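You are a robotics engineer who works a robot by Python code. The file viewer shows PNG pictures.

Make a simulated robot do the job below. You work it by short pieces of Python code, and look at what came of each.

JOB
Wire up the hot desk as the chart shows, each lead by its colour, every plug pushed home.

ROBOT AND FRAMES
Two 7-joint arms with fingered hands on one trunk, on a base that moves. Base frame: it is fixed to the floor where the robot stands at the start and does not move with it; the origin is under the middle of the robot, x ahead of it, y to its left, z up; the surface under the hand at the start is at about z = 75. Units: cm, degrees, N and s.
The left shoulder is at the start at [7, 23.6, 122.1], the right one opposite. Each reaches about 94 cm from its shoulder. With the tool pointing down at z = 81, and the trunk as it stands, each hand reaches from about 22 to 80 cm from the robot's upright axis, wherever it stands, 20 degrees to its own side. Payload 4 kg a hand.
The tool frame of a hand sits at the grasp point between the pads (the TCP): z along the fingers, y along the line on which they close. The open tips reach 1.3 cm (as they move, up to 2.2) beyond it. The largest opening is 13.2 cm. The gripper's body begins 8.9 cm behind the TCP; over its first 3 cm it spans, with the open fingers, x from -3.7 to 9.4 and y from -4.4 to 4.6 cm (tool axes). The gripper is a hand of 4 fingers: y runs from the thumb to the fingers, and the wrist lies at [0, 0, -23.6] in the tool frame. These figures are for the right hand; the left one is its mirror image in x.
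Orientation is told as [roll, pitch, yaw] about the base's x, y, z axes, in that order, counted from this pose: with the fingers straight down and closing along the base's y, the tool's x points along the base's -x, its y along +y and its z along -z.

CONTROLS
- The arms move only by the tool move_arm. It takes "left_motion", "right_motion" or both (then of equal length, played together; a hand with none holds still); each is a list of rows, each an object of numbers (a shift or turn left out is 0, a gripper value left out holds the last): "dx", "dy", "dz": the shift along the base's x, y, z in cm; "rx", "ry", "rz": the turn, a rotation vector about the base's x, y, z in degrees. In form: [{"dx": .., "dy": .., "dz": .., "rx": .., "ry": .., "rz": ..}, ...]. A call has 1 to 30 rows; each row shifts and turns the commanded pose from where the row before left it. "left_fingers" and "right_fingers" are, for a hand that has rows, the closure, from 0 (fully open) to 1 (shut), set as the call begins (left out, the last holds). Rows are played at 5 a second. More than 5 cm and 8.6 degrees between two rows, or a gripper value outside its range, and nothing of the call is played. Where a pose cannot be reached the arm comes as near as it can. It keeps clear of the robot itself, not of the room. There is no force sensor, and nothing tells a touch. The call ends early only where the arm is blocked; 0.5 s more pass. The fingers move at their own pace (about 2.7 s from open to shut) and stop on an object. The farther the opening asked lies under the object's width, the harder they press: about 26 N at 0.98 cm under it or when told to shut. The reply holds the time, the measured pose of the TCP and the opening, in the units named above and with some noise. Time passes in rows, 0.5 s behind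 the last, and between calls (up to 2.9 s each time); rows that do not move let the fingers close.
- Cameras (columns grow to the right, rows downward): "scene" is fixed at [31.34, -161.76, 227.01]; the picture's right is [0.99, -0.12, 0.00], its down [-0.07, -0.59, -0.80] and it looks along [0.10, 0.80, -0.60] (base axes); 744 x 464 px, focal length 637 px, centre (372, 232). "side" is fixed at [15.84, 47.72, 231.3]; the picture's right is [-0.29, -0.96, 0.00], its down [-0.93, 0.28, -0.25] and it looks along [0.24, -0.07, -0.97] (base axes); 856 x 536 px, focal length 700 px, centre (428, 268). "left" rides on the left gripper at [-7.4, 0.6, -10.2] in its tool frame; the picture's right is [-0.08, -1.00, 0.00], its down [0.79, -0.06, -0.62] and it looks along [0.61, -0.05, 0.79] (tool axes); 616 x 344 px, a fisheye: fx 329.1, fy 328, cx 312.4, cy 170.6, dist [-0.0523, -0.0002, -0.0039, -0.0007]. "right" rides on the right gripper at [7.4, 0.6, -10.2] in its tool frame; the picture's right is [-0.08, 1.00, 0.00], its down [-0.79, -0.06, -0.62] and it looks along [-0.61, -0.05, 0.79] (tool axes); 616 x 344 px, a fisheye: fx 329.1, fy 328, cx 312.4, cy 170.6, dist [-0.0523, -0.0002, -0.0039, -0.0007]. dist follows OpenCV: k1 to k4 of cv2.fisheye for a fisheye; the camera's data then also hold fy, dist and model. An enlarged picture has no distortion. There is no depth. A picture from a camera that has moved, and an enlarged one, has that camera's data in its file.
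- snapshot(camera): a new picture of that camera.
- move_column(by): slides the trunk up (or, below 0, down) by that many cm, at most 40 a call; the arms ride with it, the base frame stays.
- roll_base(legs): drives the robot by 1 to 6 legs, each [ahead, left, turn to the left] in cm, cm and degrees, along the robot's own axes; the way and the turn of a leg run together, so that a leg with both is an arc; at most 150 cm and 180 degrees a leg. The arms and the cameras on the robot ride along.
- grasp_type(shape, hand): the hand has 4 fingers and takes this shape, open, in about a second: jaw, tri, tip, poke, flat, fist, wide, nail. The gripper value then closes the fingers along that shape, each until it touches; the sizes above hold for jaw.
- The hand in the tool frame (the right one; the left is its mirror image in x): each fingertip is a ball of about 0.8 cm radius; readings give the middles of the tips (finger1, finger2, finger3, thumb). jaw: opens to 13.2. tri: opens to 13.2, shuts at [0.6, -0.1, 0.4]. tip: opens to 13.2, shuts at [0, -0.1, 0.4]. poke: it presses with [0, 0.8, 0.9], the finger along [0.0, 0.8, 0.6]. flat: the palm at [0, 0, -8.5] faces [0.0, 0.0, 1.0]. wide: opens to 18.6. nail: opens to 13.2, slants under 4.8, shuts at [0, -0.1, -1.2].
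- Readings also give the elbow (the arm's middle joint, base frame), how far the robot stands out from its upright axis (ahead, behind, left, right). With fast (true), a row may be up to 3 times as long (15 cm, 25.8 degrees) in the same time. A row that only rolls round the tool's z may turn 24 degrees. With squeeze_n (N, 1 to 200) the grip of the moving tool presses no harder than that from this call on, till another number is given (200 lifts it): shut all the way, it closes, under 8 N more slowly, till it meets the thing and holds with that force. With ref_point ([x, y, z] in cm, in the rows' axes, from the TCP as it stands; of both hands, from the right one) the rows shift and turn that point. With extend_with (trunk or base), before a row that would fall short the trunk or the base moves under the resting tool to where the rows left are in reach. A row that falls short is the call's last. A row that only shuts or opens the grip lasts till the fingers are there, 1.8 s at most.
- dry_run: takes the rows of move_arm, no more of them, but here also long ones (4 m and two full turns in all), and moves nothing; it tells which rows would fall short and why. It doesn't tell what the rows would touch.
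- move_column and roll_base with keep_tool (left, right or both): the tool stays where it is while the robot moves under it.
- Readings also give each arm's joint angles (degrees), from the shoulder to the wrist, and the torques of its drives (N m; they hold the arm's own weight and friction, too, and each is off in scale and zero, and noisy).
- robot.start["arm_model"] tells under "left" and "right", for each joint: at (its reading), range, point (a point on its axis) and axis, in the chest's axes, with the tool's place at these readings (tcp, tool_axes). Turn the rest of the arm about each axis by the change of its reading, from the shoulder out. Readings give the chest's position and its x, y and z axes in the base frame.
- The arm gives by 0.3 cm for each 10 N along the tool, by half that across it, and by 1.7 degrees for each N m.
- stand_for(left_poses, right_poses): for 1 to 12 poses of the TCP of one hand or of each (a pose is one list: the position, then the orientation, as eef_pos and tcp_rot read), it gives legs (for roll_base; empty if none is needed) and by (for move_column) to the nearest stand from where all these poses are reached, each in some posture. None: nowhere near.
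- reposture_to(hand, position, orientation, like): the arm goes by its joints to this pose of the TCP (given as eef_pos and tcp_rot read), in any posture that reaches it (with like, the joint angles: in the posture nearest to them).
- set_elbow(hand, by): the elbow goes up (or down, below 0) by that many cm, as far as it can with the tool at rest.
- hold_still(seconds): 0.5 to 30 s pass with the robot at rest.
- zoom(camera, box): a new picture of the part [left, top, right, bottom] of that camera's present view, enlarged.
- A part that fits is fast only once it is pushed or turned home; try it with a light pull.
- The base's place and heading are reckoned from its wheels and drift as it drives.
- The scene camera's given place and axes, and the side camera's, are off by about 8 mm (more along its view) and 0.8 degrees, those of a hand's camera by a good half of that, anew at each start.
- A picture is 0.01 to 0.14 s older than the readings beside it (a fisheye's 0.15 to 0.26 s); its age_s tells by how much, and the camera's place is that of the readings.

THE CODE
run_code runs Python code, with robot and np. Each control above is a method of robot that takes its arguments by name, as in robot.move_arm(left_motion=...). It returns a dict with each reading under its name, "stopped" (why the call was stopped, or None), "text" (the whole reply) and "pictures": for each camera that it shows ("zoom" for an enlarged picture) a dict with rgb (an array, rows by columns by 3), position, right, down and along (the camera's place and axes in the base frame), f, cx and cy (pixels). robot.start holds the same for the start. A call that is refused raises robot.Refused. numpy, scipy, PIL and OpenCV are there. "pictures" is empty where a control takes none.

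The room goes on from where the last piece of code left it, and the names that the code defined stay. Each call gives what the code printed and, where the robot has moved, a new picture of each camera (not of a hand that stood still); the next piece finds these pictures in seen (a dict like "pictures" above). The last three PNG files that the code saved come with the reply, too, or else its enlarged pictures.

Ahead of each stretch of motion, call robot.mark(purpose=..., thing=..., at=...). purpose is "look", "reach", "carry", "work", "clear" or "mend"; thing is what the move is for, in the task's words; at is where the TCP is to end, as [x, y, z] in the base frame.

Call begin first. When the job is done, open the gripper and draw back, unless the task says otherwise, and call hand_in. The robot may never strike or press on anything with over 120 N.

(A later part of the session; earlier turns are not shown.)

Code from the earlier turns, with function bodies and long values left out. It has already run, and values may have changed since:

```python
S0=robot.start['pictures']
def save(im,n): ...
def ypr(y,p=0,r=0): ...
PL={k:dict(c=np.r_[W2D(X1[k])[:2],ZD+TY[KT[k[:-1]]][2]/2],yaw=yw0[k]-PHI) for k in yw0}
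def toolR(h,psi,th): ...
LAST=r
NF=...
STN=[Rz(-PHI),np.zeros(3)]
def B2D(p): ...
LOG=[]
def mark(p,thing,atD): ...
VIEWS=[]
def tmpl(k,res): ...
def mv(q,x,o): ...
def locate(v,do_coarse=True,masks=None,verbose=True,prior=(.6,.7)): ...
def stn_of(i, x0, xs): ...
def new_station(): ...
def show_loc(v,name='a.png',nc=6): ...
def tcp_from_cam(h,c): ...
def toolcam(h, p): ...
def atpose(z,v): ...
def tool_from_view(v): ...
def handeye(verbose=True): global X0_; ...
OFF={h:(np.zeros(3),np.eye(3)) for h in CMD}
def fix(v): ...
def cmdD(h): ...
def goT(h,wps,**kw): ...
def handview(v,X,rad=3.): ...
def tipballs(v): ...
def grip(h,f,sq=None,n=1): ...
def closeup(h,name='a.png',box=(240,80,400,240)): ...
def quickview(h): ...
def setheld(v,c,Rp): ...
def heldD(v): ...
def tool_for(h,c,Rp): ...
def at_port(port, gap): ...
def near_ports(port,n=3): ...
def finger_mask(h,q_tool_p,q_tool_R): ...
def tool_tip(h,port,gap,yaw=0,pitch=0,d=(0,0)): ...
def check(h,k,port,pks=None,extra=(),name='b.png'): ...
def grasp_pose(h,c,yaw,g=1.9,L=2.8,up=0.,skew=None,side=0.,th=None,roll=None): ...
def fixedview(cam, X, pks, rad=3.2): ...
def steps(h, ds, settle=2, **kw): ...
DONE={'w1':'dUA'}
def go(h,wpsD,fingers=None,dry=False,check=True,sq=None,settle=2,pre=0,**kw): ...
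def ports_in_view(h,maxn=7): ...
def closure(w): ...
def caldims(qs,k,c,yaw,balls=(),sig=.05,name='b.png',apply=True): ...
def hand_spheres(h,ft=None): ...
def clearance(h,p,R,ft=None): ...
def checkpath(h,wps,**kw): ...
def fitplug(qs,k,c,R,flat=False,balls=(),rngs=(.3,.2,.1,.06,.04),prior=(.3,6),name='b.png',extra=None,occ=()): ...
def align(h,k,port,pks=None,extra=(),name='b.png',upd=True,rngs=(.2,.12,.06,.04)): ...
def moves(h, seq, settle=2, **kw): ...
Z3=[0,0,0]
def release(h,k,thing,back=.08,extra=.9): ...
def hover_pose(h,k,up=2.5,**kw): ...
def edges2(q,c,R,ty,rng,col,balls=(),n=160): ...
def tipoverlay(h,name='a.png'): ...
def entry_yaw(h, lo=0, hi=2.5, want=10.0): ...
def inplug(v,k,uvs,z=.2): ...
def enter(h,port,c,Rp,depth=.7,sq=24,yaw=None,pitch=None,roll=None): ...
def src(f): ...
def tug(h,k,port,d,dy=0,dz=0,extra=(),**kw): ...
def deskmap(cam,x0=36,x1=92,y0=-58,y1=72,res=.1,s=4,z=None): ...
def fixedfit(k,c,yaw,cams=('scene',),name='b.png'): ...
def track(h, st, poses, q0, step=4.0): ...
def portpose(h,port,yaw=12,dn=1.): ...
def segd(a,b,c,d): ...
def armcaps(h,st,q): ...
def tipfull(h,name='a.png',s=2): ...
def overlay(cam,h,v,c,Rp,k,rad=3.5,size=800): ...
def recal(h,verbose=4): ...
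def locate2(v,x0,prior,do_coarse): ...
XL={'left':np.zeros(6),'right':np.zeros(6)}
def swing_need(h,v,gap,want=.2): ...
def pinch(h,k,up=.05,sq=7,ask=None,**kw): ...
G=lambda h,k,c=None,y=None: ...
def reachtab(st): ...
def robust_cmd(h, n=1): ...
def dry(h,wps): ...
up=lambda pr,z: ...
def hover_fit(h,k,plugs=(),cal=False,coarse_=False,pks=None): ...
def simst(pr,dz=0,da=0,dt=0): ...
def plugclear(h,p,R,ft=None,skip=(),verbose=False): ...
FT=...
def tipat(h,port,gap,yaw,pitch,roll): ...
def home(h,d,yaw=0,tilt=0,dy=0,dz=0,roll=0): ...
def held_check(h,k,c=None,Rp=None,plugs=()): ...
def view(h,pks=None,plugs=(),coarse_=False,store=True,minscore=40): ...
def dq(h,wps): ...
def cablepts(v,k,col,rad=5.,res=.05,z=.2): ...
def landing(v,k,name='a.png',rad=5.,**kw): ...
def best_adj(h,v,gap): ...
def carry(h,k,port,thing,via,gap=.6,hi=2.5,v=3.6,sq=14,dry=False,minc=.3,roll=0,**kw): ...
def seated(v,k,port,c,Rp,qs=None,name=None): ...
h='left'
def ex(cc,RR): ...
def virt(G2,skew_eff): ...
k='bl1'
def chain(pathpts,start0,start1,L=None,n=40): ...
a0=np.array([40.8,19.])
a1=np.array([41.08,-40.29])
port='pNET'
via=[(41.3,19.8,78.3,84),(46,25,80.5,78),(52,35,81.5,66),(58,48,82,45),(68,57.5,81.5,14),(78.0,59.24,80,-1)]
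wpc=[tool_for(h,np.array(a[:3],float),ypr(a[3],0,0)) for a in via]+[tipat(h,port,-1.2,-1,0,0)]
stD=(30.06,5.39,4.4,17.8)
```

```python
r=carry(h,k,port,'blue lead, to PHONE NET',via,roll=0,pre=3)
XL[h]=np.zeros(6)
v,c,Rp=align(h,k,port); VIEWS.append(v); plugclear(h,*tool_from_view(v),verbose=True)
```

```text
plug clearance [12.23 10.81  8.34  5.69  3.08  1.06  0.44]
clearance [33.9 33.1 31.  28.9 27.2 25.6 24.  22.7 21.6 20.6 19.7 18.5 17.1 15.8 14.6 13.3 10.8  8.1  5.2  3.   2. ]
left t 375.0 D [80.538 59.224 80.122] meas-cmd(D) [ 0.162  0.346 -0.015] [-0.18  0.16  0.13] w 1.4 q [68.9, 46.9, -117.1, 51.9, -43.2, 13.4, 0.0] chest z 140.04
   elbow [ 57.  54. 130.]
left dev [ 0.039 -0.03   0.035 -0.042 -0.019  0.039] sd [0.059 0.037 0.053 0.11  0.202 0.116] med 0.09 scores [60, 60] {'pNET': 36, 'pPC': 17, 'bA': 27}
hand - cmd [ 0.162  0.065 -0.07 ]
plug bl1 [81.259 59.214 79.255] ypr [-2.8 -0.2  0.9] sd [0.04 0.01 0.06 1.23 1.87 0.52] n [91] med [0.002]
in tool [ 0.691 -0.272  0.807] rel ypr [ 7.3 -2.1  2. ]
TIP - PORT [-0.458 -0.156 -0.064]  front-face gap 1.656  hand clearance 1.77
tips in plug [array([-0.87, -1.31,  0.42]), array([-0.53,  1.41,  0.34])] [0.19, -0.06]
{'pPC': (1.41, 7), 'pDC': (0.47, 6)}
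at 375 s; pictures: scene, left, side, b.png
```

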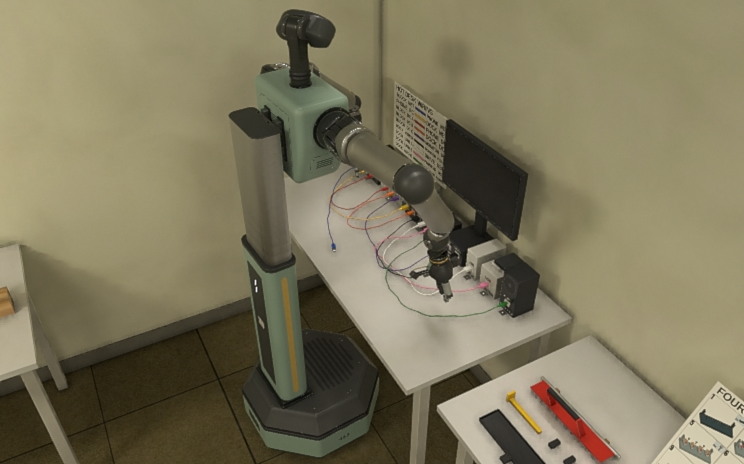

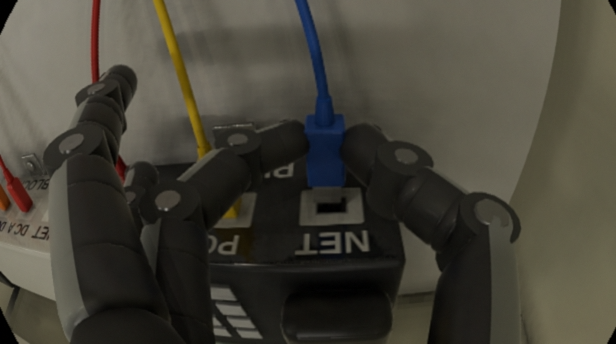

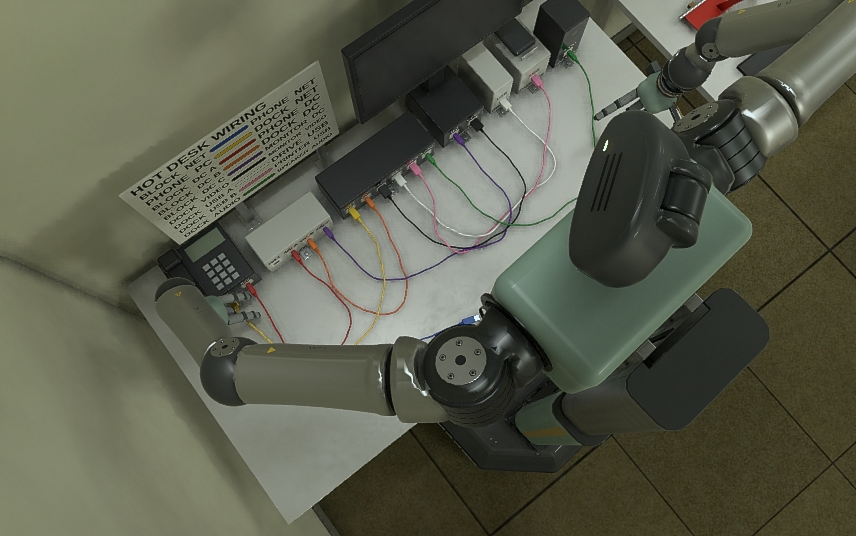

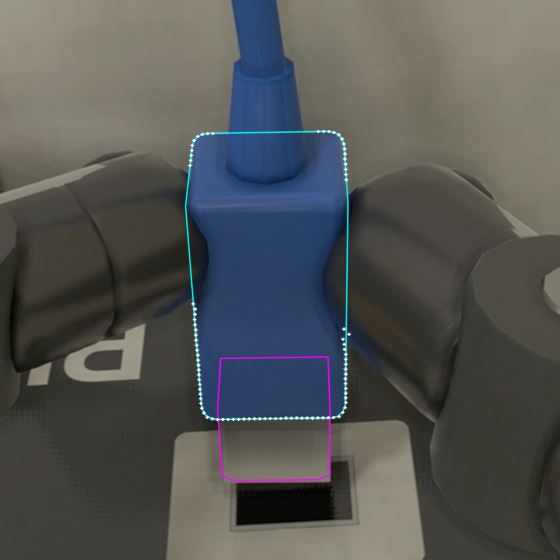

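```python
for yw in (-1.5,-2.2):
    p,R=tipat(h,port,-.8,yw,0,0); print(yw,round(clearance(h,p,R),2),plugclear(h,p,R))
mark('work','blue lead, into PHONE NET',tipat(h,port,-1.2,-1.5,0,0)[0])
r=enter(h,port,c,Rp,depth=.8,yaw=-1.6,pitch=0,roll=0)
v,c,Rp=align(h,k,port,upd=False); plugclear(h,*tool_from_view(v),verbose=True); gap=NF-(c+Rp[:,0]*1.4)[0]; best_adj(h,v,gap)
```

```text
-1.5 0.36 0.57
-2.2 0.43 0.6
left t 376.9 D [81.621 59.371 80.183] meas-cmd(D) [-0.017  0.394 -0.034] [-0.2  -0.06 -0.3 ] w 1.36 q [68.4, 44.1, -117.2, 46.3, -44.1, 17.2, -0.4] chest z 140.04
left dev [-0.017  0.035 -0.043 -0.029 -0.022 -0.095] sd [0.067 0.045 0.063 0.14  0.208 0.144] med 0.11 scores [65, 65, 65] {'pNET': 30, 'bNET': 19, 'pPC': 10, 'bA': 28}
hand - cmd [-0.248  0.071  0.008]
plug bl1 [82.232 59.34  79.372] ypr [-2.5 -0.1  1.1] sd [0.04 0.01 0.07 1.34 1.93 0.56] n [91] med [0.002]
in tool [ 0.667 -0.221  0.771] rel ypr [ 6.7 -2.3  3.1]
TIP - PORT [ 0.516 -0.015  0.048]  front-face gap 0.683  hand clearance 0.63
tips in plug [array([-0.82, -1.26,  0.41]), array([-0.54,  1.46,  0.3 ])] [1.59, -0.05]
{'pPC': (1.25, 13), 'pDC': (0.64, 6)}
tilt 0 [(0, -0.17), (1, -0.06), (2, 0.05), (3, 0.16), (4, 0.27), (6, 0.44)]
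tilt 2 [(0, -0.04), (1, 0.09), (2, 0.2), (3, 0.31), (4, 0.42), (6, 0.52)]
tilt 4 [(0, 0.04), (1, 0.17), (2, 0.3), (3, 0.42), (4, 0.55), (6, 0.57)]
at 377 s; pictures: scene, left, side, b.png
```

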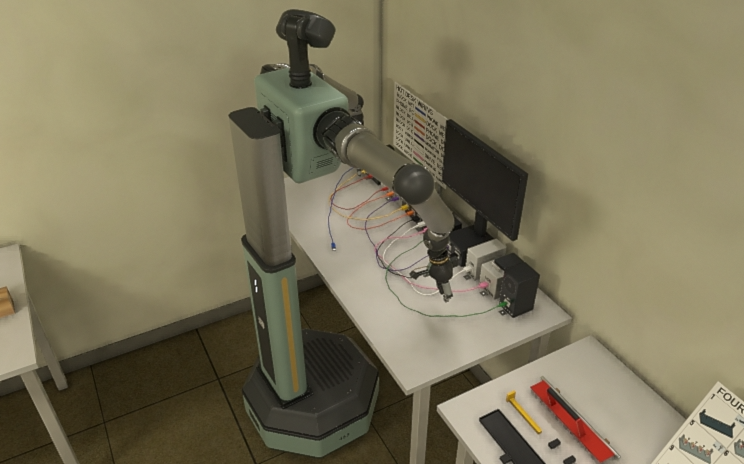

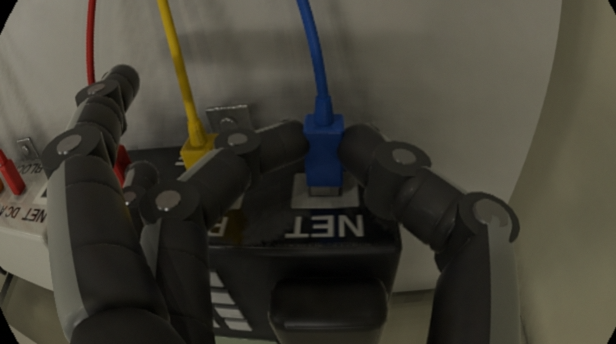

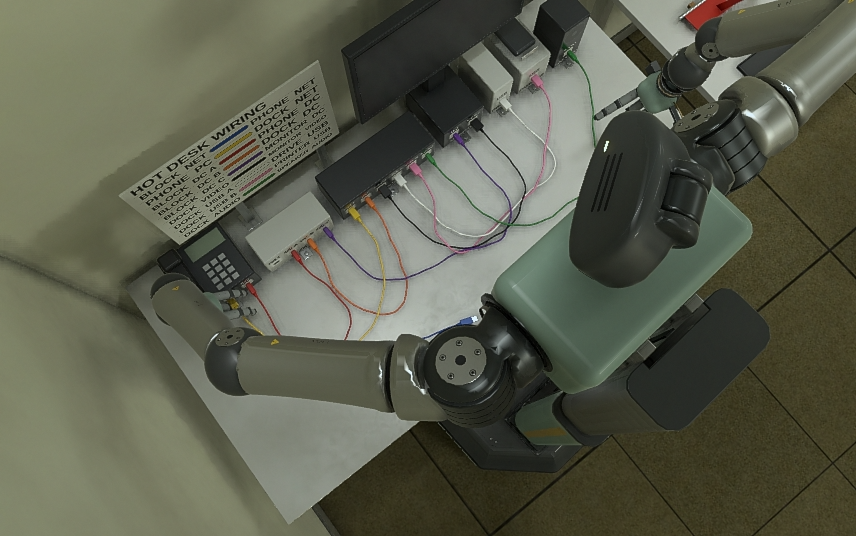

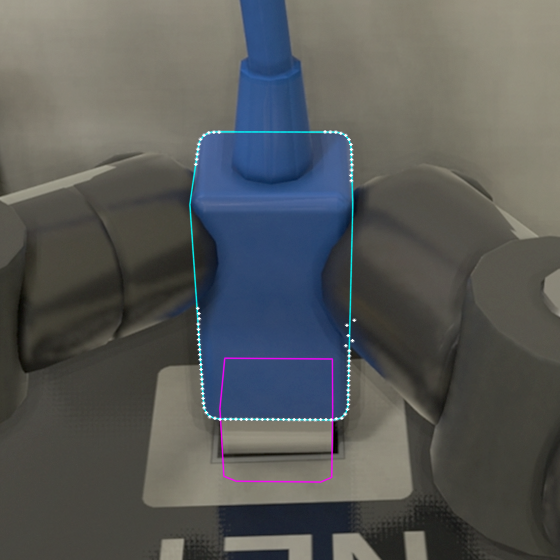

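```python
r=home(h,1.5,yaw=3.5,dy=-.33,dz=.02)
v,c,Rp=align(h,k,port,upd=False); plugclear(h,*tool_from_view(v),verbose=True); gap=seated(v,k,port,c,Rp); defl=-(tool_from_view(v)[0]-cmdD(h)[0])[0]; print(defl)
```

```text
left t 378.6 D [82.448 59.416 80.143] meas-cmd(D) [-0.68   0.766 -0.093] [0.07 0.72 0.51] w 1.37 q [68.1, 40.6, -119.0, 40.9, -44.6, 20.5, -3.4] chest z 140.03
[[-2.26, 7.75, 0.28], [0.02, 1.15, 0.41], [2.3, 7.75, 0.45], [-0.02, -1.59, 0.17]] [38.25, -1.66, 12.73, -2.67, 6.76, 0.04, -0.08]
left dev [ 0.103  0.02  -0.064 -0.02  -0.023 -0.162] sd [0.08  0.046 0.076 0.169 0.213 0.169] med 0.1 scores [54, 54, 54] {'pNET': 21, 'bNET': 18, 'bA': 29}
hand - cmd [-1.007  0.441 -0.095]
plug bl1 [82.862 59.357 79.333] ypr [-3.4 -0.1  1. ] sd [0.04 0.01 0.06 1.14 1.99 0.44] n [91] med [0.002]
in tool [ 0.574 -0.207  0.716] rel ypr [ 8.6 -2.9  2.7]
TIP - PORT [ 1.143 -0.041  0.007]  front-face gap 0.055  hand clearance 0.18
tips in plug [array([-0.76, -1.24,  0.35]), array([-0.39,  1.48,  0.26])] [6.76, 0.04]
{'pPC': (1.17, 13), 'pDC': (0.61, 6)}
plug bl1 [82.868 59.35  79.322] ypr [-4.1 -0.3 -0.5] sd [0.03 0.01 0.06 0.78 2.17 0.3 ] n [91] med [0.003]
seated gap 0.067
1.007277682841817
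at 379 s; pictures: scene, left, side, b.png
```

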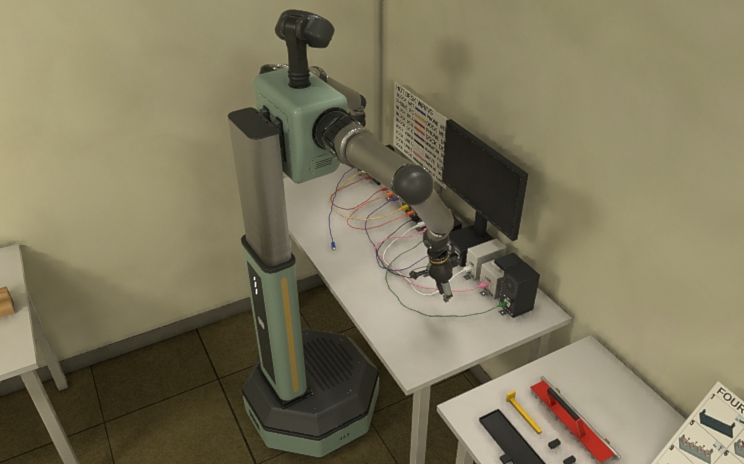

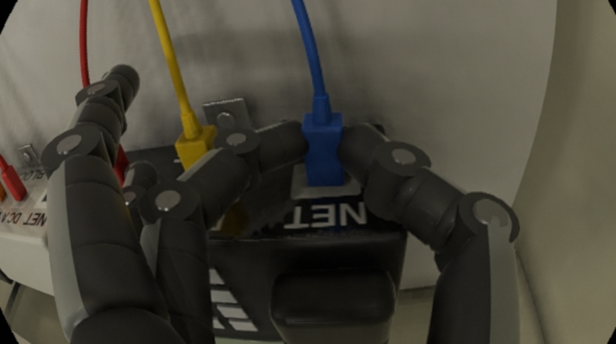

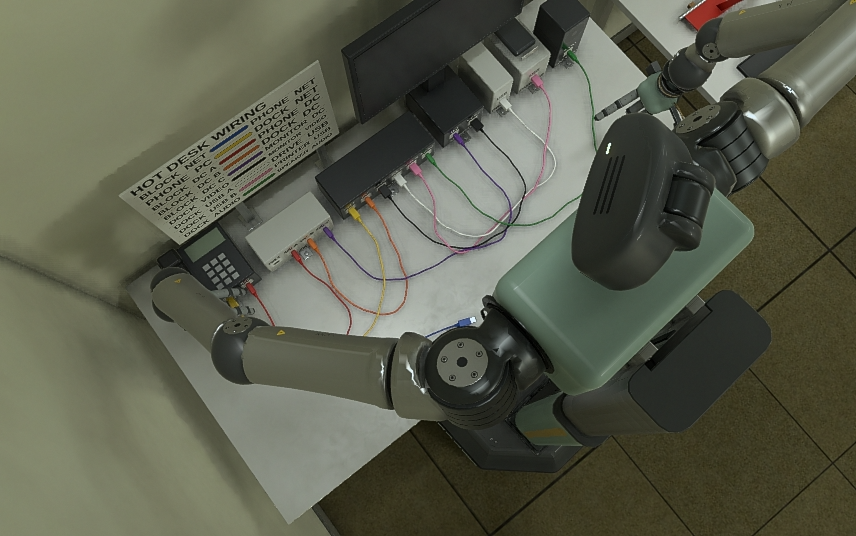

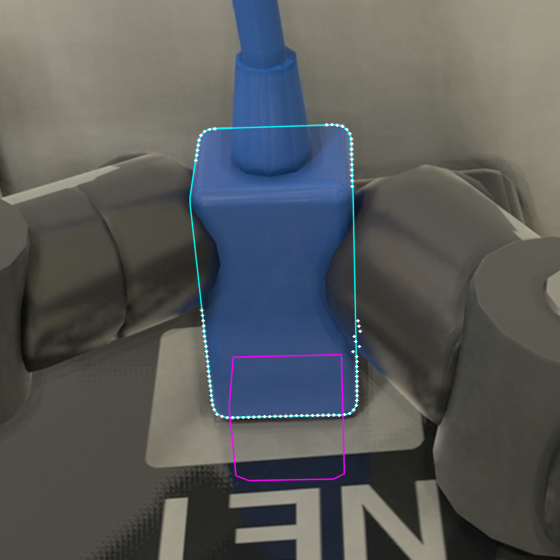

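```python
r=moves(h,[([.06,-.18,0],Z3),([.06,-.18,0],Z3)])
v,c,Rp=align(h,k,port,upd=False); plugclear(h,*tool_from_view(v),verbose=True); gap=seated(v,k,port,c,Rp); defl=-(tool_from_view(v)[0]-cmdD(h)[0])[0]; print(defl)
```

```text
left t 379.5 D [82.238 59.296 80.213] meas-cmd(D) [-1.01   1.005 -0.024] [0.38 0.75 0.72] w 1.36 q [68.2, 40.6, -118.9, 41.2, -44.8, 19.9, -3.0] chest z 140.03
[[-2.26, 7.75, 0.28], [0.02, 1.15, 0.41], [2.3, 7.75, 0.45], [-0.02, -1.59, 0.17]] [39.39, -2.8, 14.77, -1.62, 7.46, 0.44, -0.14]
left dev [-0.018  0.006  0.016 -0.056 -0.021  0.009] sd [0.072 0.044 0.07  0.161 0.208 0.149] med 0.07 scores [56, 56, 56] {'pNET': 21, 'bNET': 19, 'bA': 29}
hand - cmd [-1.109  0.68  -0.08 ]
plug bl1 [82.909 59.265 79.297] ypr [-0.9 -1.1  1.9] sd [0.06 0.01 0.09 1.1  2.75 0.55] n [89] med [0.002]
in tool [ 0.597 -0.237  0.768] rel ypr [10.8 -4.   3.3]
TIP - PORT [ 1.195 -0.021  0.017]  front-face gap 0.005  hand clearance 0.13
tips in plug [array([-0.83, -1.23,  0.44]), array([-0.36,  1.47,  0.31])] [7.46, 0.44]
{'pPC': (1.07, 13), 'pDC': (0.49, 6)}
plug bl1 [82.897 59.269 79.317] ypr [-1.1 -0.5  1.5] sd [0.03 0.01 0.06 0.81 2.28 0.34] n [89] med [0.003]
seated gap 0.035
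1.1094521923678826
at 380 s; pictures: scene, side, b.png
```

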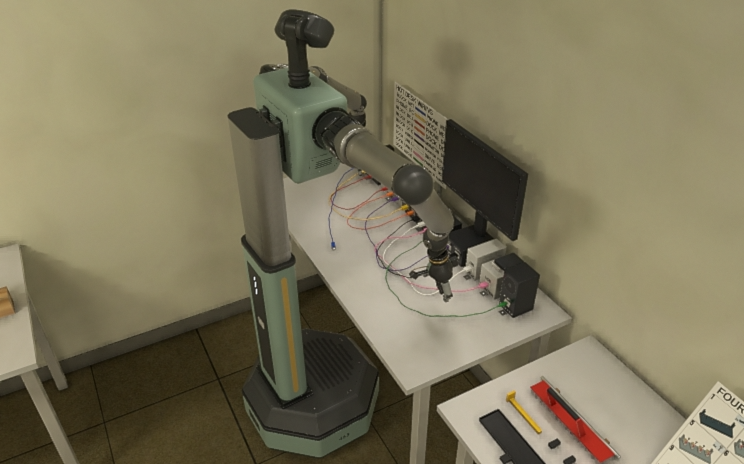

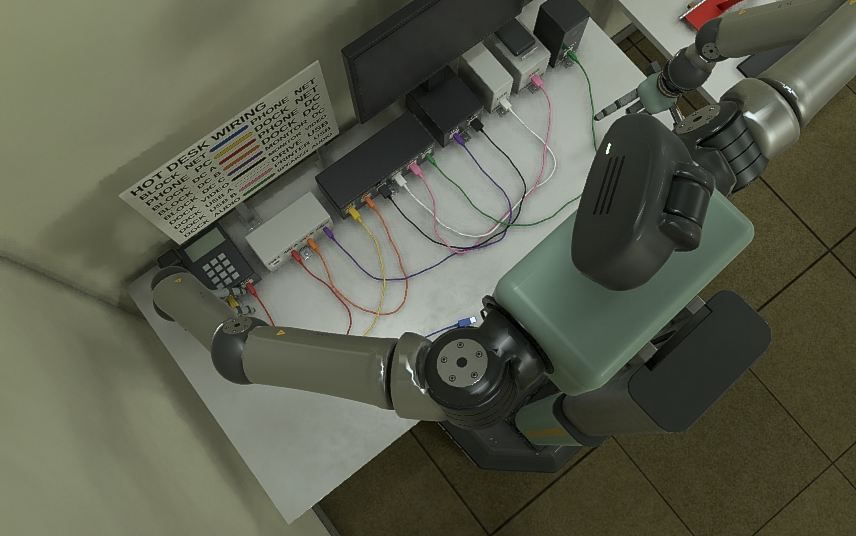

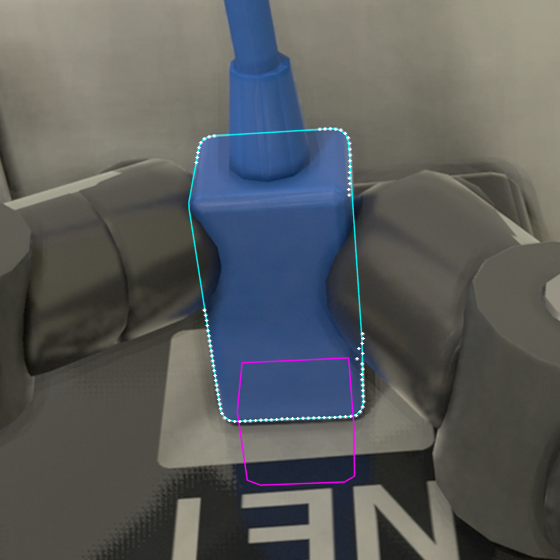

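```python
gap,pull=tug(h,k,port,defl+.3,dy=+.68); print(gap,pull)
```

```text
left t 380.6 D [82.202 59.342 80.153] meas-cmd(D) [ 0.364  0.372 -0.084] [-0.03 -0.18  0.31] w 1.35 q [68.6, 43.4, -117.9, 45.3, -43.8, 18.0, -3.4] chest z 139.97
[[-2.26, 7.75, 0.28], [0.02, 1.15, 0.41], [2.3, 7.75, 0.45], [-0.02, -1.59, 0.17]] [26.33, 5.5, 4.72, -2.39, -0.75, 0.29, -0.12]
left dev [-0.221  0.116  0.17  -0.024 -0.005  0.2  ] sd [0.111 0.057 0.107 0.223 0.2   0.23 ] med 0.18 scores [23, 23] {'pNET': 16, 'bA': 21}
hand - cmd [-0.106  0.15   0.163]
plug bl1 [82.589 59.399 79.537] ypr [-2.6  0.7  0.9] sd [0.06 0.01 0.09 1.1  2.3  0.49] n [89] med [0.002]
in tool [ 0.67  -0.246  0.784] rel ypr [ 9.5 -1.3  2.7]
TIP - PORT [0.872 0.037 0.174]  front-face gap 0.326  hand clearance 0.62
tips in plug [array([-0.9 , -1.25,  0.4 ]), array([-0.48,  1.46,  0.31])] [-0.75, 0.29]
0.3263849562730172 -0.10603684253008794
at 381 s; pictures: scene, side, c.png
```

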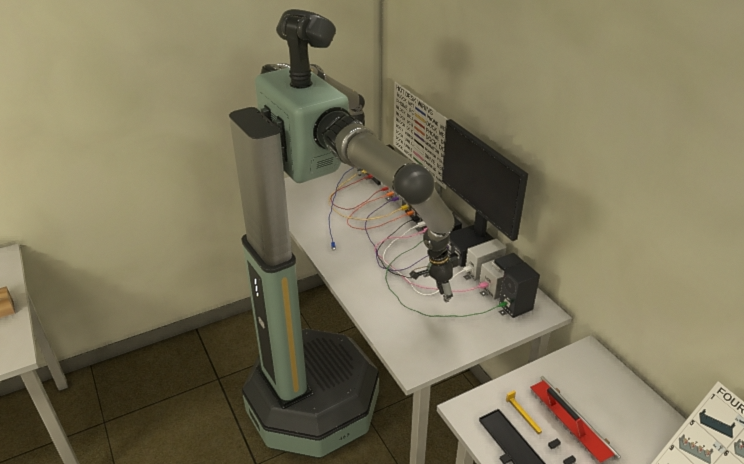

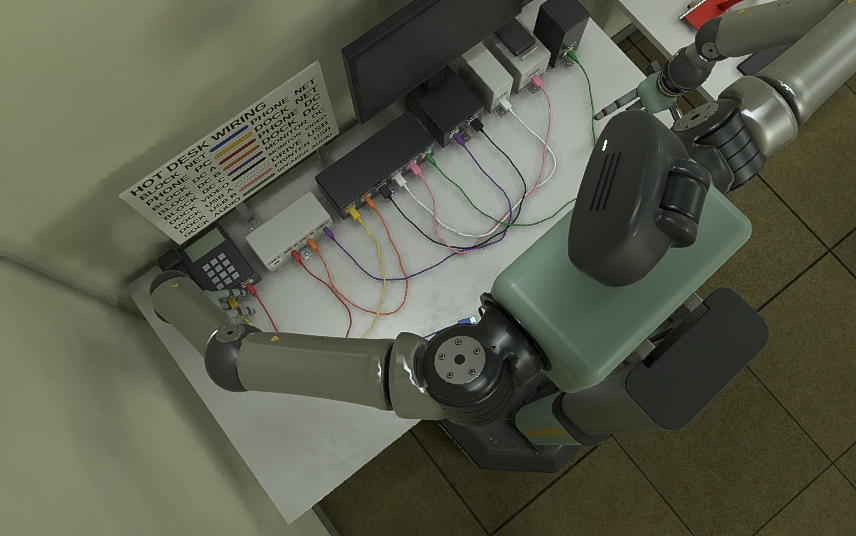

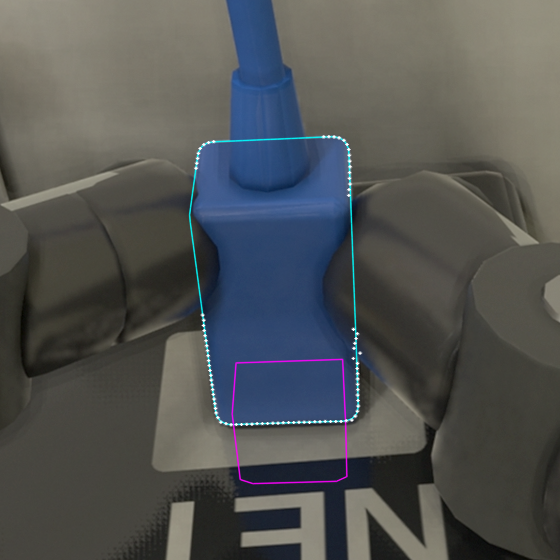

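```python
seated(v,k,port,c,Rp)
XL[h]=np.zeros(6)
v,c,Rp=align(h,k,port,upd=False,pks=['pNET','bNET','bA']); gap=seated(v,k,port,c,Rp,name='a.png')
```

```text
plug bl1 [82.873 59.273 79.443] ypr [-1.4  4.5  2.1] sd [0.03 0.01 0.04 0.96 1.59 0.34] n [88] med [0.006]
seated gap 0.063
left dev [ 0.067  0.071  0.002  0.002 -0.026 -0.053] sd [0.075 0.043 0.07  0.149 0.219 0.152] med 0.11 scores [51, 51] {'pNET': 23, 'bNET': 12, 'bA': 30}
hand - cmd [ 0.181  0.078 -0.002]
plug bl1 [82.888 59.322 79.353] ypr [-2.6  0.3  1.5] sd [0.05 0.01 0.08 1.02 2.26 0.46] n [89] med [0.002]
in tool [ 0.68  -0.247  0.804] rel ypr [ 9.8 -1.7  3.3]
TIP - PORT [ 1.171 -0.041  0.009]  front-face gap 0.028  hand clearance 0.37
tips in plug [array([-0.91, -1.24,  0.43]), array([-0.49,  1.47,  0.32])] [-0.75, 0.29]
plug bl1 [82.903 59.32  79.334] ypr [-3.   0.2  0.8] sd [0.03 0.01 0.05 0.77 1.84 0.26] n [91] med [0.003]
seated gap 0.031
at 381 s; pictures: b.png, a.png
```

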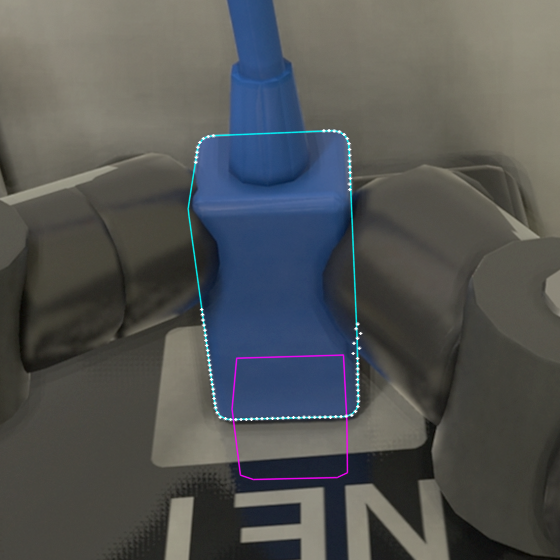

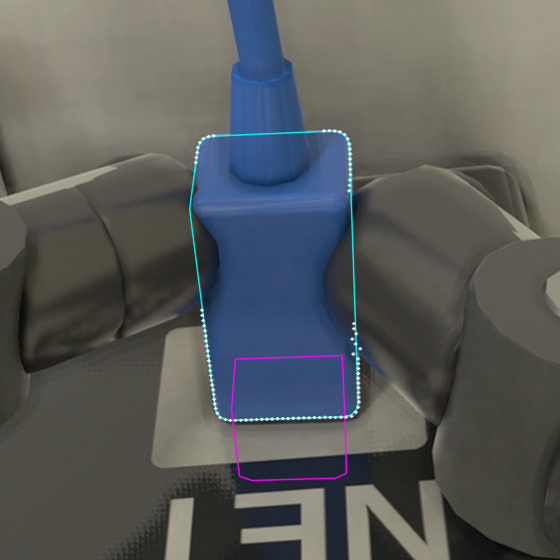

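```python
DONE['bl1']='pNET'
for cam in ('scene','side'): S0[cam]=robot.snapshot(camera=cam)['pictures'][cam]
im,P=deskmap('scene',x0=36,x1=88,y0=-10,y1=66,res=.07); save(im,'a.png')
im,P2=deskmap('side',x0=36,x1=88,y0=-10,y1=66,res=.07); save(im,'c.png')
```

```text
at 381 s; pictures: a.png, c.png
```

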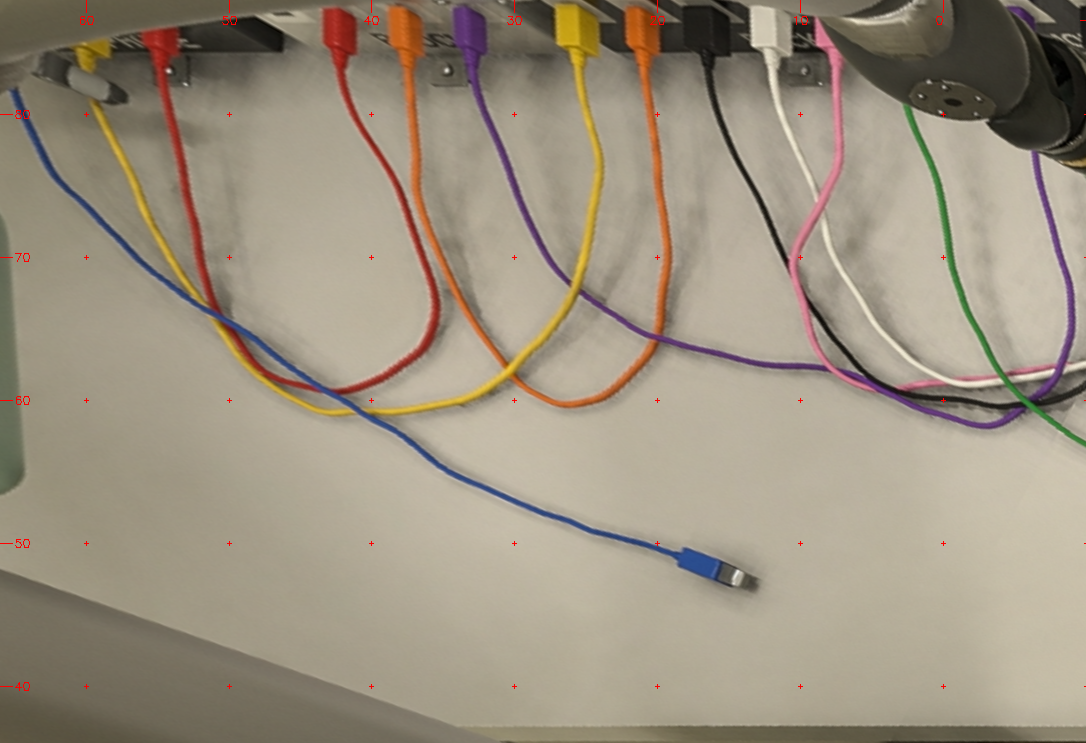

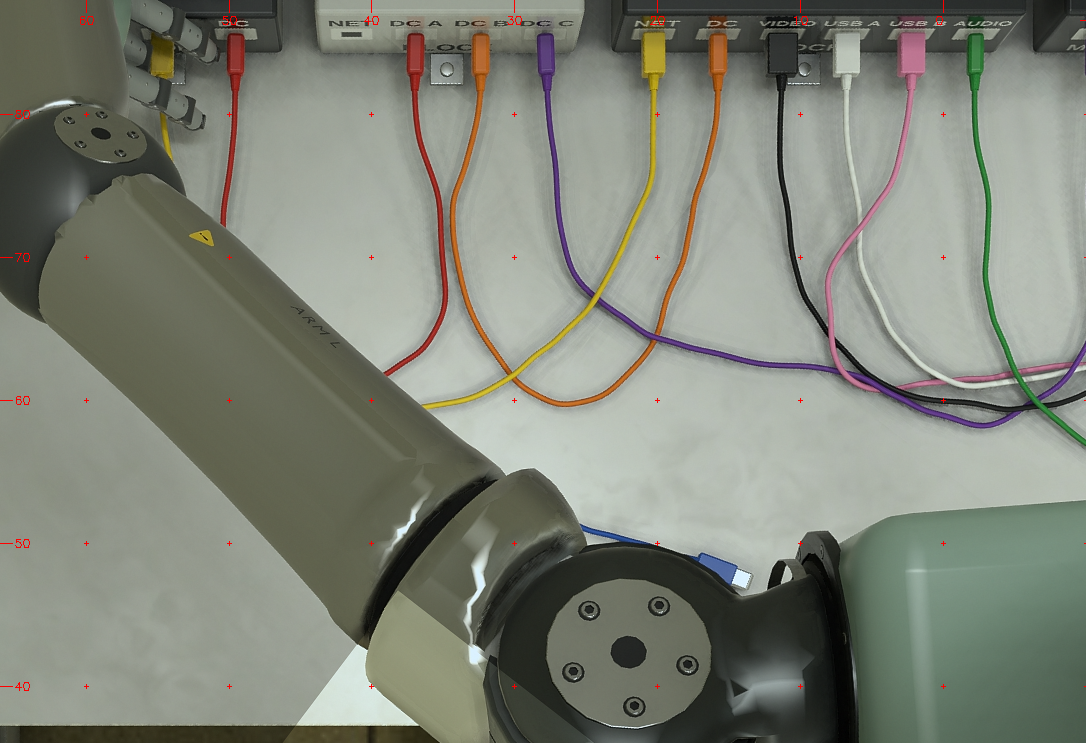

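```python
k='bl2'
a=fixedfit(k,[48.2,16.0],-112,cams=('scene','side')); print(PL[k])
```

```text
plug bl2 [48.138 16.026 75.785] ypr [-110.7   -0.     0. ] sd [0.01 0.01 0.   0.05 0.05 0.51] n [115, 85] med [0.022, 0.013]
{'c': array([48.138, 16.026, 75.785]), 'yaw': -110.69688750944385}
at 381 s; pictures: b.png
```

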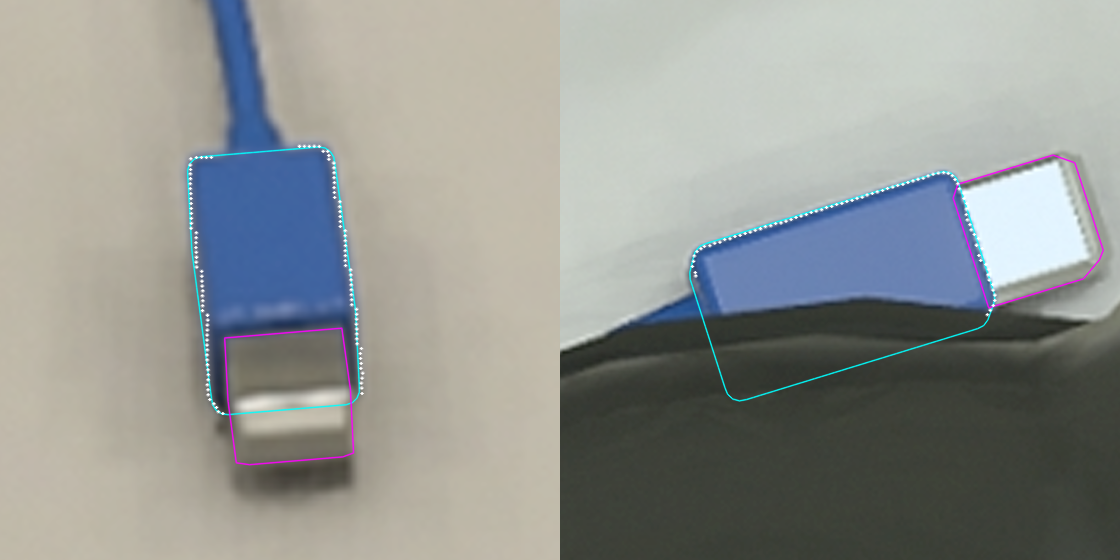

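```python
release(h,'bl1','blue lead, plug in PHONE NET',back=.12,extra=.8); recal(h,verbose=False); print(OFF[h][0])
GK=dict(g=2.1,skew=14,th=7,roll=4)
p,R=cmdD(h); pG,RG=hover_pose(h,k,**GK); pG0,RG0=grasp_pose(h,PL[k]['c'],PL[k]['yaw'],up=.05,**GK)
wp=[(p+[-.8,0,2.8],R),(np.array([70,48,85.5]),toolR(h,-42,5)),(np.array([56,28,84.5]),toolR(h,-92,6)),(pG+[.8,1,2.5],RG),(pG,RG)]
checkpath(h,wp,blend=1.8); print(dq(h,wp+[(pG0,RG0)]))
track(h,stD,[(str(i),w) for i,w in enumerate(wp)],LAST[h+'_joint angles'])
mark('reach','blue lead, free plug',pG0)
r=goT(h,wp,blend=1.8,fingers=closure(2.6))
if r is not None:
    v=hover_fit(h,k,pks=[]); landing(v,k,**GK)
```

```text
opened to 2.26
[ 0.103  0.219 -0.114]
clearance [ 1.   2.   4.3  6.7  9.  11.1 12.6 14.1 15.6 17.3 19.1 20.9 22.7 24.1 25.7 27.3 28.5 28.8 29. ]
every row is in reach
0      [  72.   47. -117.   51.  -47.   16.   -4.] err 0.0 margin 30 elbow [ 57.  54. 131.]
1      [  77.   65. -118.   98.  -46.   -9.  -16.] err 0.0 margin 29 elbow [ 49.  61. 135.]
2      [  68.   52. -121.  123.  -47.  -33.  -37.] err 0.0 margin 21 elbow [ 54.  57. 130.]
3      [  61.   28. -121.  118.  -56.  -35.  -45.] err 0.0 margin 26 elbow [ 61.  45. 123.]
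4      [  57.   26. -121.  114.  -54.  -37.  -48.] err 0.0 margin 26 elbow [ 60.  44. 121.]
left t 386.8 D [48.31  16.856 78.951] meas-cmd(D) [ 0.053  0.31  -0.136] [ 0.08 -0.04  0.28] w 2.63 q [59.5, 24.5, -124.9, 114.9, -52.7, -36.6, -45.0] chest z 139.65
   elbow [ 62.  43. 122.]
hand - cmd [ 0.056 -0.021 -0.033]
plug bl2 [48.119 16.027 75.786] ypr [-110.3   -0.    -0. ] sd [0.   0.01 0.   0.05 0.05 0.22] n [140] med [0.002]
moved by [-0.019  0.002  0.   ] 0.4
[-1.26 -2.15  0.34]
[-0.11  2.16  0.2 ]
at 387 s; pictures: scene, left, side, b.png, a.png
```

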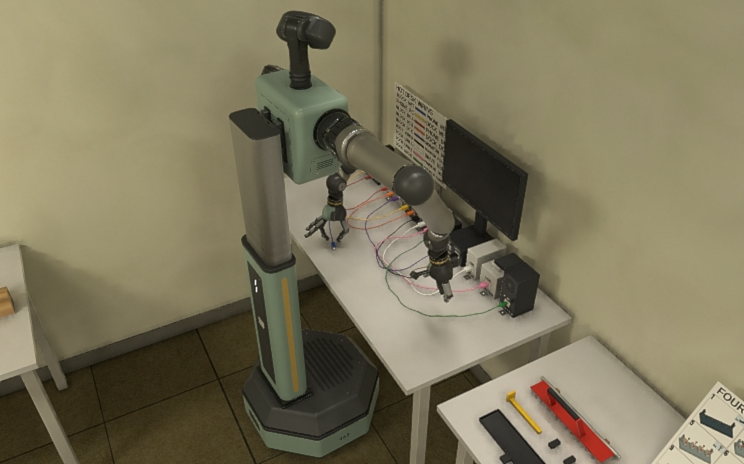

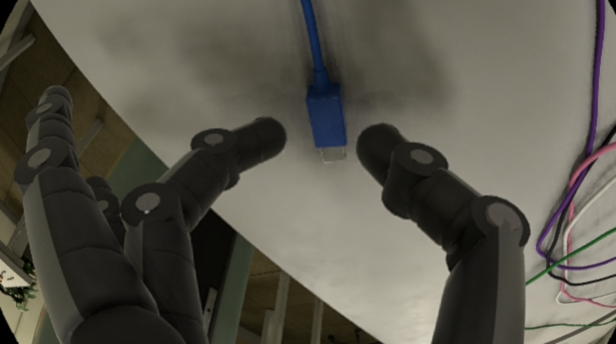

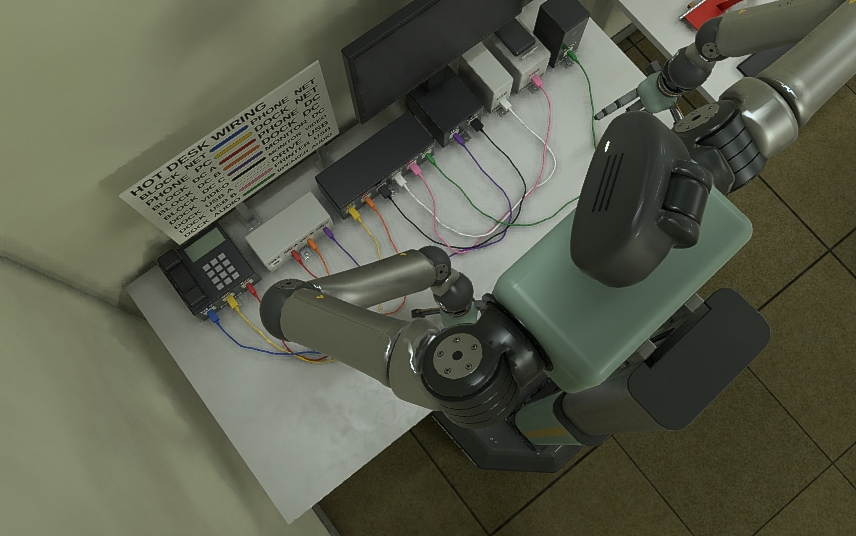

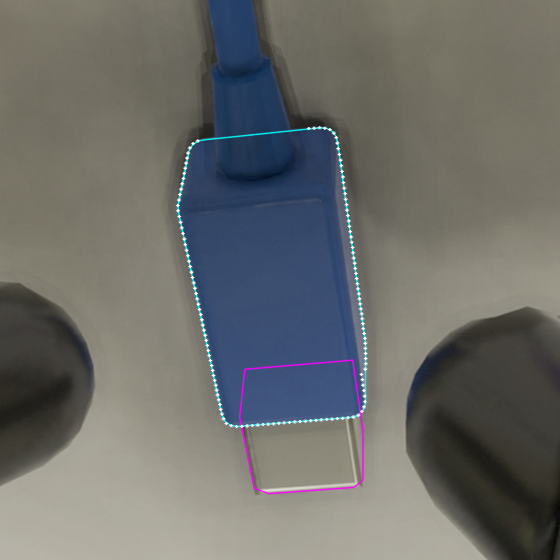

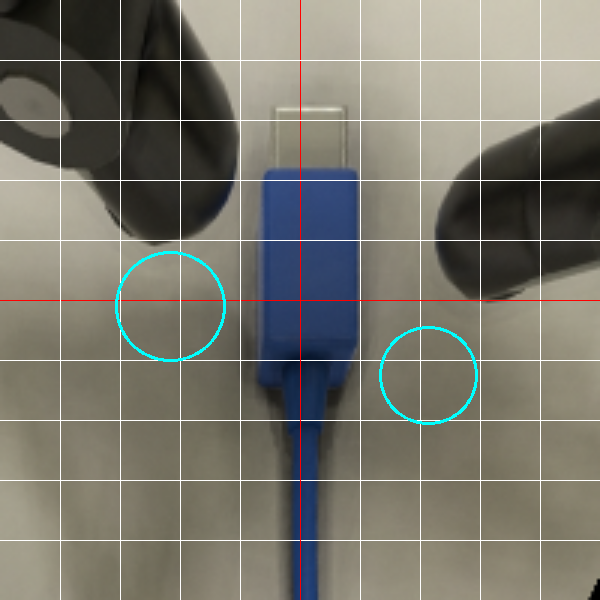

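```python
GK=dict(g=2.07,skew=14,th=7,roll=4)
v,c,Rp=pinch(h,k,up=.09,ask=.95,**GK)
```

```text
left t 388.1 D [48.231 16.631 76.861] meas-cmd(D) [0.065 0.088 0.151] [0.14 0.23 0.02] w 2.68 q [57.4, 24.5, -125.9, 111.2, -48.4, -36.9, -49.8] chest z 139.66
   elbow [ 61.  43. 121.]
left t 389.4 D [48.268 16.67  76.811] meas-cmd(D) [0.102 0.127 0.101] [ 0.14  0.23 -0.08] w 1.41 q [57.4, 24.5, -125.9, 111.2, -48.4, -36.9, -49.8] chest z 139.65
[[-2.34, 9.08, -0.21], [-0.03, 1.32, 0.45], [2.31, 9.37, -0.48], [0.01, -1.66, 0.35]] [16.42, 0.29, 5.13, 3.04, -0.42, 0.21, 0.09]
[[-2.34, 8.46, 0.09], [-0.03, 1.32, 0.45], [2.4, 8.37, 0.09], [0.01, -1.66, 0.35]] 1.41
hand - cmd [0.089 0.052 0.124] tips over desk [1.77, 1.19, 2.33, 1.08]
plug bl2 [48.14  16.152 75.758] ypr [-115.5    0.2   -1.2] sd [0.03 0.04 0.06 1.6  0.82 0.47] n [96] med [0.001]
in tool [ 0.568 -0.203  0.993] rel ypr [9.2 1.4 3.1]
tips in plug [array([-0.89, -1.37,  0.54]), array([-0.37,  1.55,  0.32])]
at 390 s; pictures: scene, left, side, b.png
```

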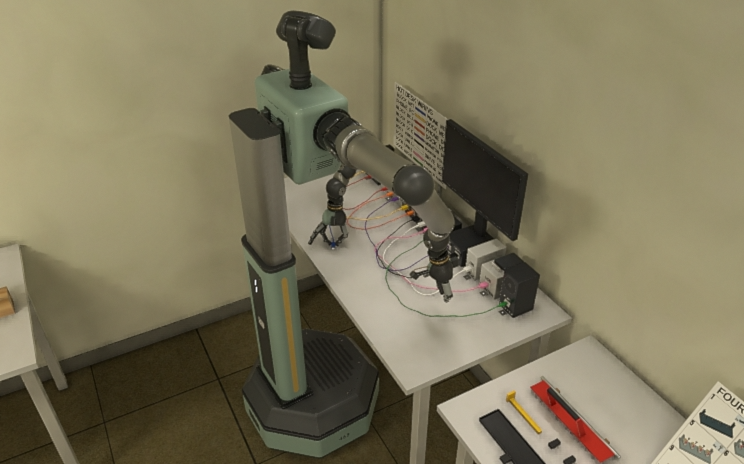

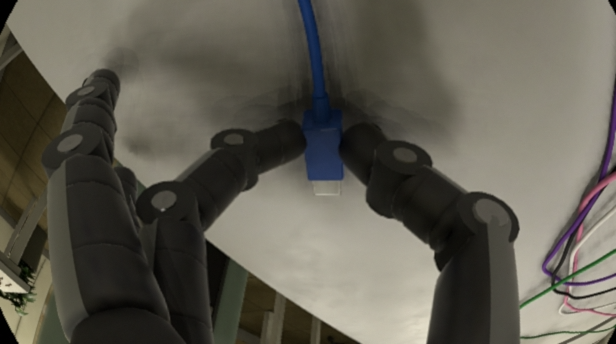

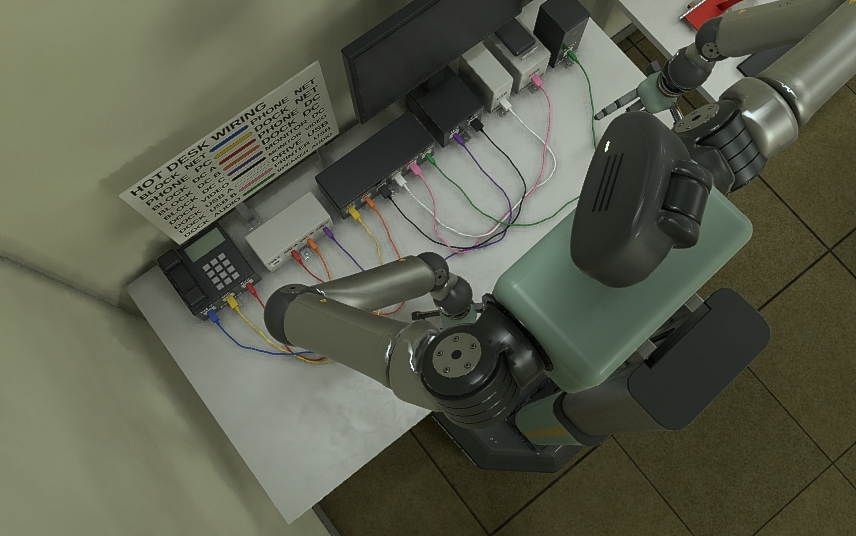

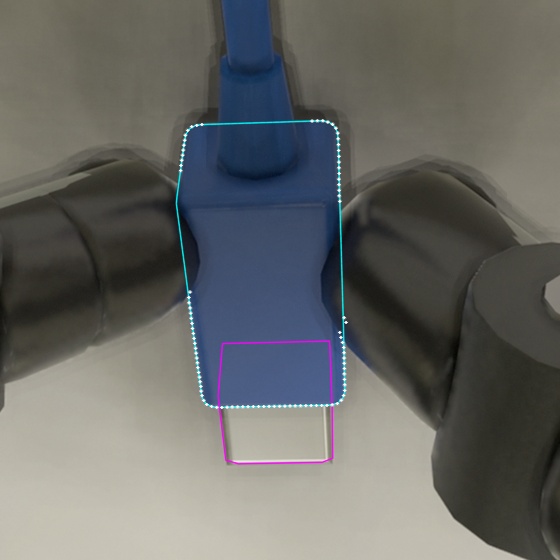

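```python
port='bNET'
OFF[h]=(np.array([.12,.22,-.08]),OFF[h][1])
for ro in (-1,-2,-3):
    for gap in (.6,-1.25):
        p,R=tipat(h,port,gap,-1.5,0,ro); print(ro,gap,p.round(2),'clear',round(clearance(h,p,R,FT[h]),2),'plugs',plugclear(h,p,R,ft=FT[h],verbose=True))
via=[(48.6,17,78.6,-110),(53,24,82,-72),(61,33,82.5,-35),(70,39.8,82,-10),(77.6,41.35,80.6,-1)]
carry(h,k,port,'blue lead, to BLOCK NET',via,roll=-2.5,pre=3,gap=.7,dry=True)
```

```text
{'bB': (0.06, 25)}
-1 0.6 [80.41 41.4  80.26] clear 2.08 plugs 0.06
{'bB': (-0.25, 25), 'bA': (1.04, 13)}
-1 -1.25 [82.26 41.4  80.26] clear 0.23 plugs -0.25
{'bB': (0.14, 25)}
-2 0.6 [80.42 41.42 80.26] clear 2.07 plugs 0.14
{'bB': (-0.11, 25), 'bA': (1.09, 13)}
-2 -1.25 [82.27 41.42 80.26] clear 0.22 plugs -0.11
{'bB': (0.25, 25)}
-3 0.6 [80.42 41.43 80.26] clear 2.07 plugs 0.25
{'bB': (0.04, 25), 'bA': (1.15, 13)}
-3 -1.25 [82.27 41.43 80.26] clear 0.22 plugs 0.04
plug clearance [14.76 12.93 10.85  7.12  3.38  1.13  0.19]
clearance [29.  29.4 28.5 27.7 26.9 26.3 25.6 24.7 23.5 22.4 21.3 20.3 19.3 17.5 15.6 13.8 11.6  8.5  5.3  3.   2.1]
26 every row is in reach
left fingertips at the last pose, as now bent (base frame): [[58.8, 58.9, 80.5], [59.6, 66.4, 79.7], [63.2, 59.9, 81.1], [59.0, 69.2, 79.6]]
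at 390 s; pictures: scene, side
```

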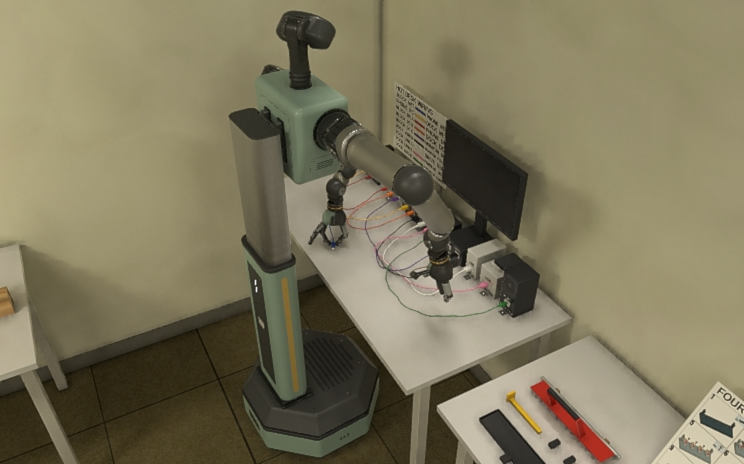

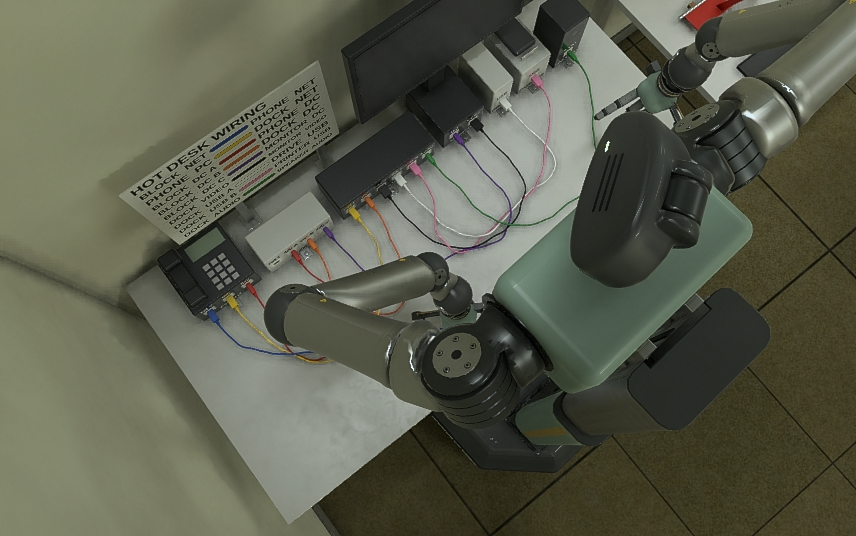

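```python
r=carry(h,k,port,'blue lead, to BLOCK NET',via,roll=-2.5,pre=3,gap=.7)
XL[h]=np.zeros(6)
v,c,Rp=align(h,k,port); VIEWS.append(v); plugclear(h,*tool_from_view(v),verbose=True); print(LAST[h+'_fingertips'])
```

```text
plug clearance [14.76 12.93 10.85  7.12  3.38  1.13  0.19]
clearance [29.  29.4 28.5 27.7 26.9 26.3 25.6 24.7 23.5 22.4 21.3 20.3 19.3 17.5 15.6 13.8 11.6  8.5  5.3  3.   2.1]
left t 395.9 D [80.24  41.476 80.275] meas-cmd(D) [ 0.045  0.307 -0.062] [ 0.14  0.07 -0.15] w 1.4 q [65.0, 48.2, -105.6, 78.0, -44.0, -6.1, 13.3] chest z 139.8
   elbow [ 56.  55. 129.]
left dev [ 0.027 -0.196  0.153  0.011 -0.047 -0.02 ] sd [0.052 0.031 0.062 0.064 0.3   0.07 ] med 0.13 scores [73, 73] {'bNET': 34, 'bA': 22, 'pDC': 12, 'pPC': 26, 'bC': 8, 'dNET': 10}
hand - cmd [-0.187 -0.122  0.013]
plug bl2 [80.835 41.251 79.357] ypr [-3.3 -1.3 -2. ] sd [0.04 0.01 0.05 0.91 1.49 0.35] n [101] med [0.001]
in tool [ 0.569 -0.199  0.985] rel ypr [7.1 0.8 3.7]
TIP - PORT [-0.884 -0.245  0.088]  front-face gap 2.082  hand clearance 2.35
tips in plug [array([-0.83, -1.39,  0.56]), array([-0.42,  1.55,  0.3 ])] [0.57, 0.1]
{'bB': (0.42, 25)}
[[-2.22, 7.66, 0.44], [-0.03, 1.32, 0.45], [2.32, 7.79, 0.34], [0.01, -1.66, 0.35]]
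at 396 s; pictures: scene, left, side, b.png
```

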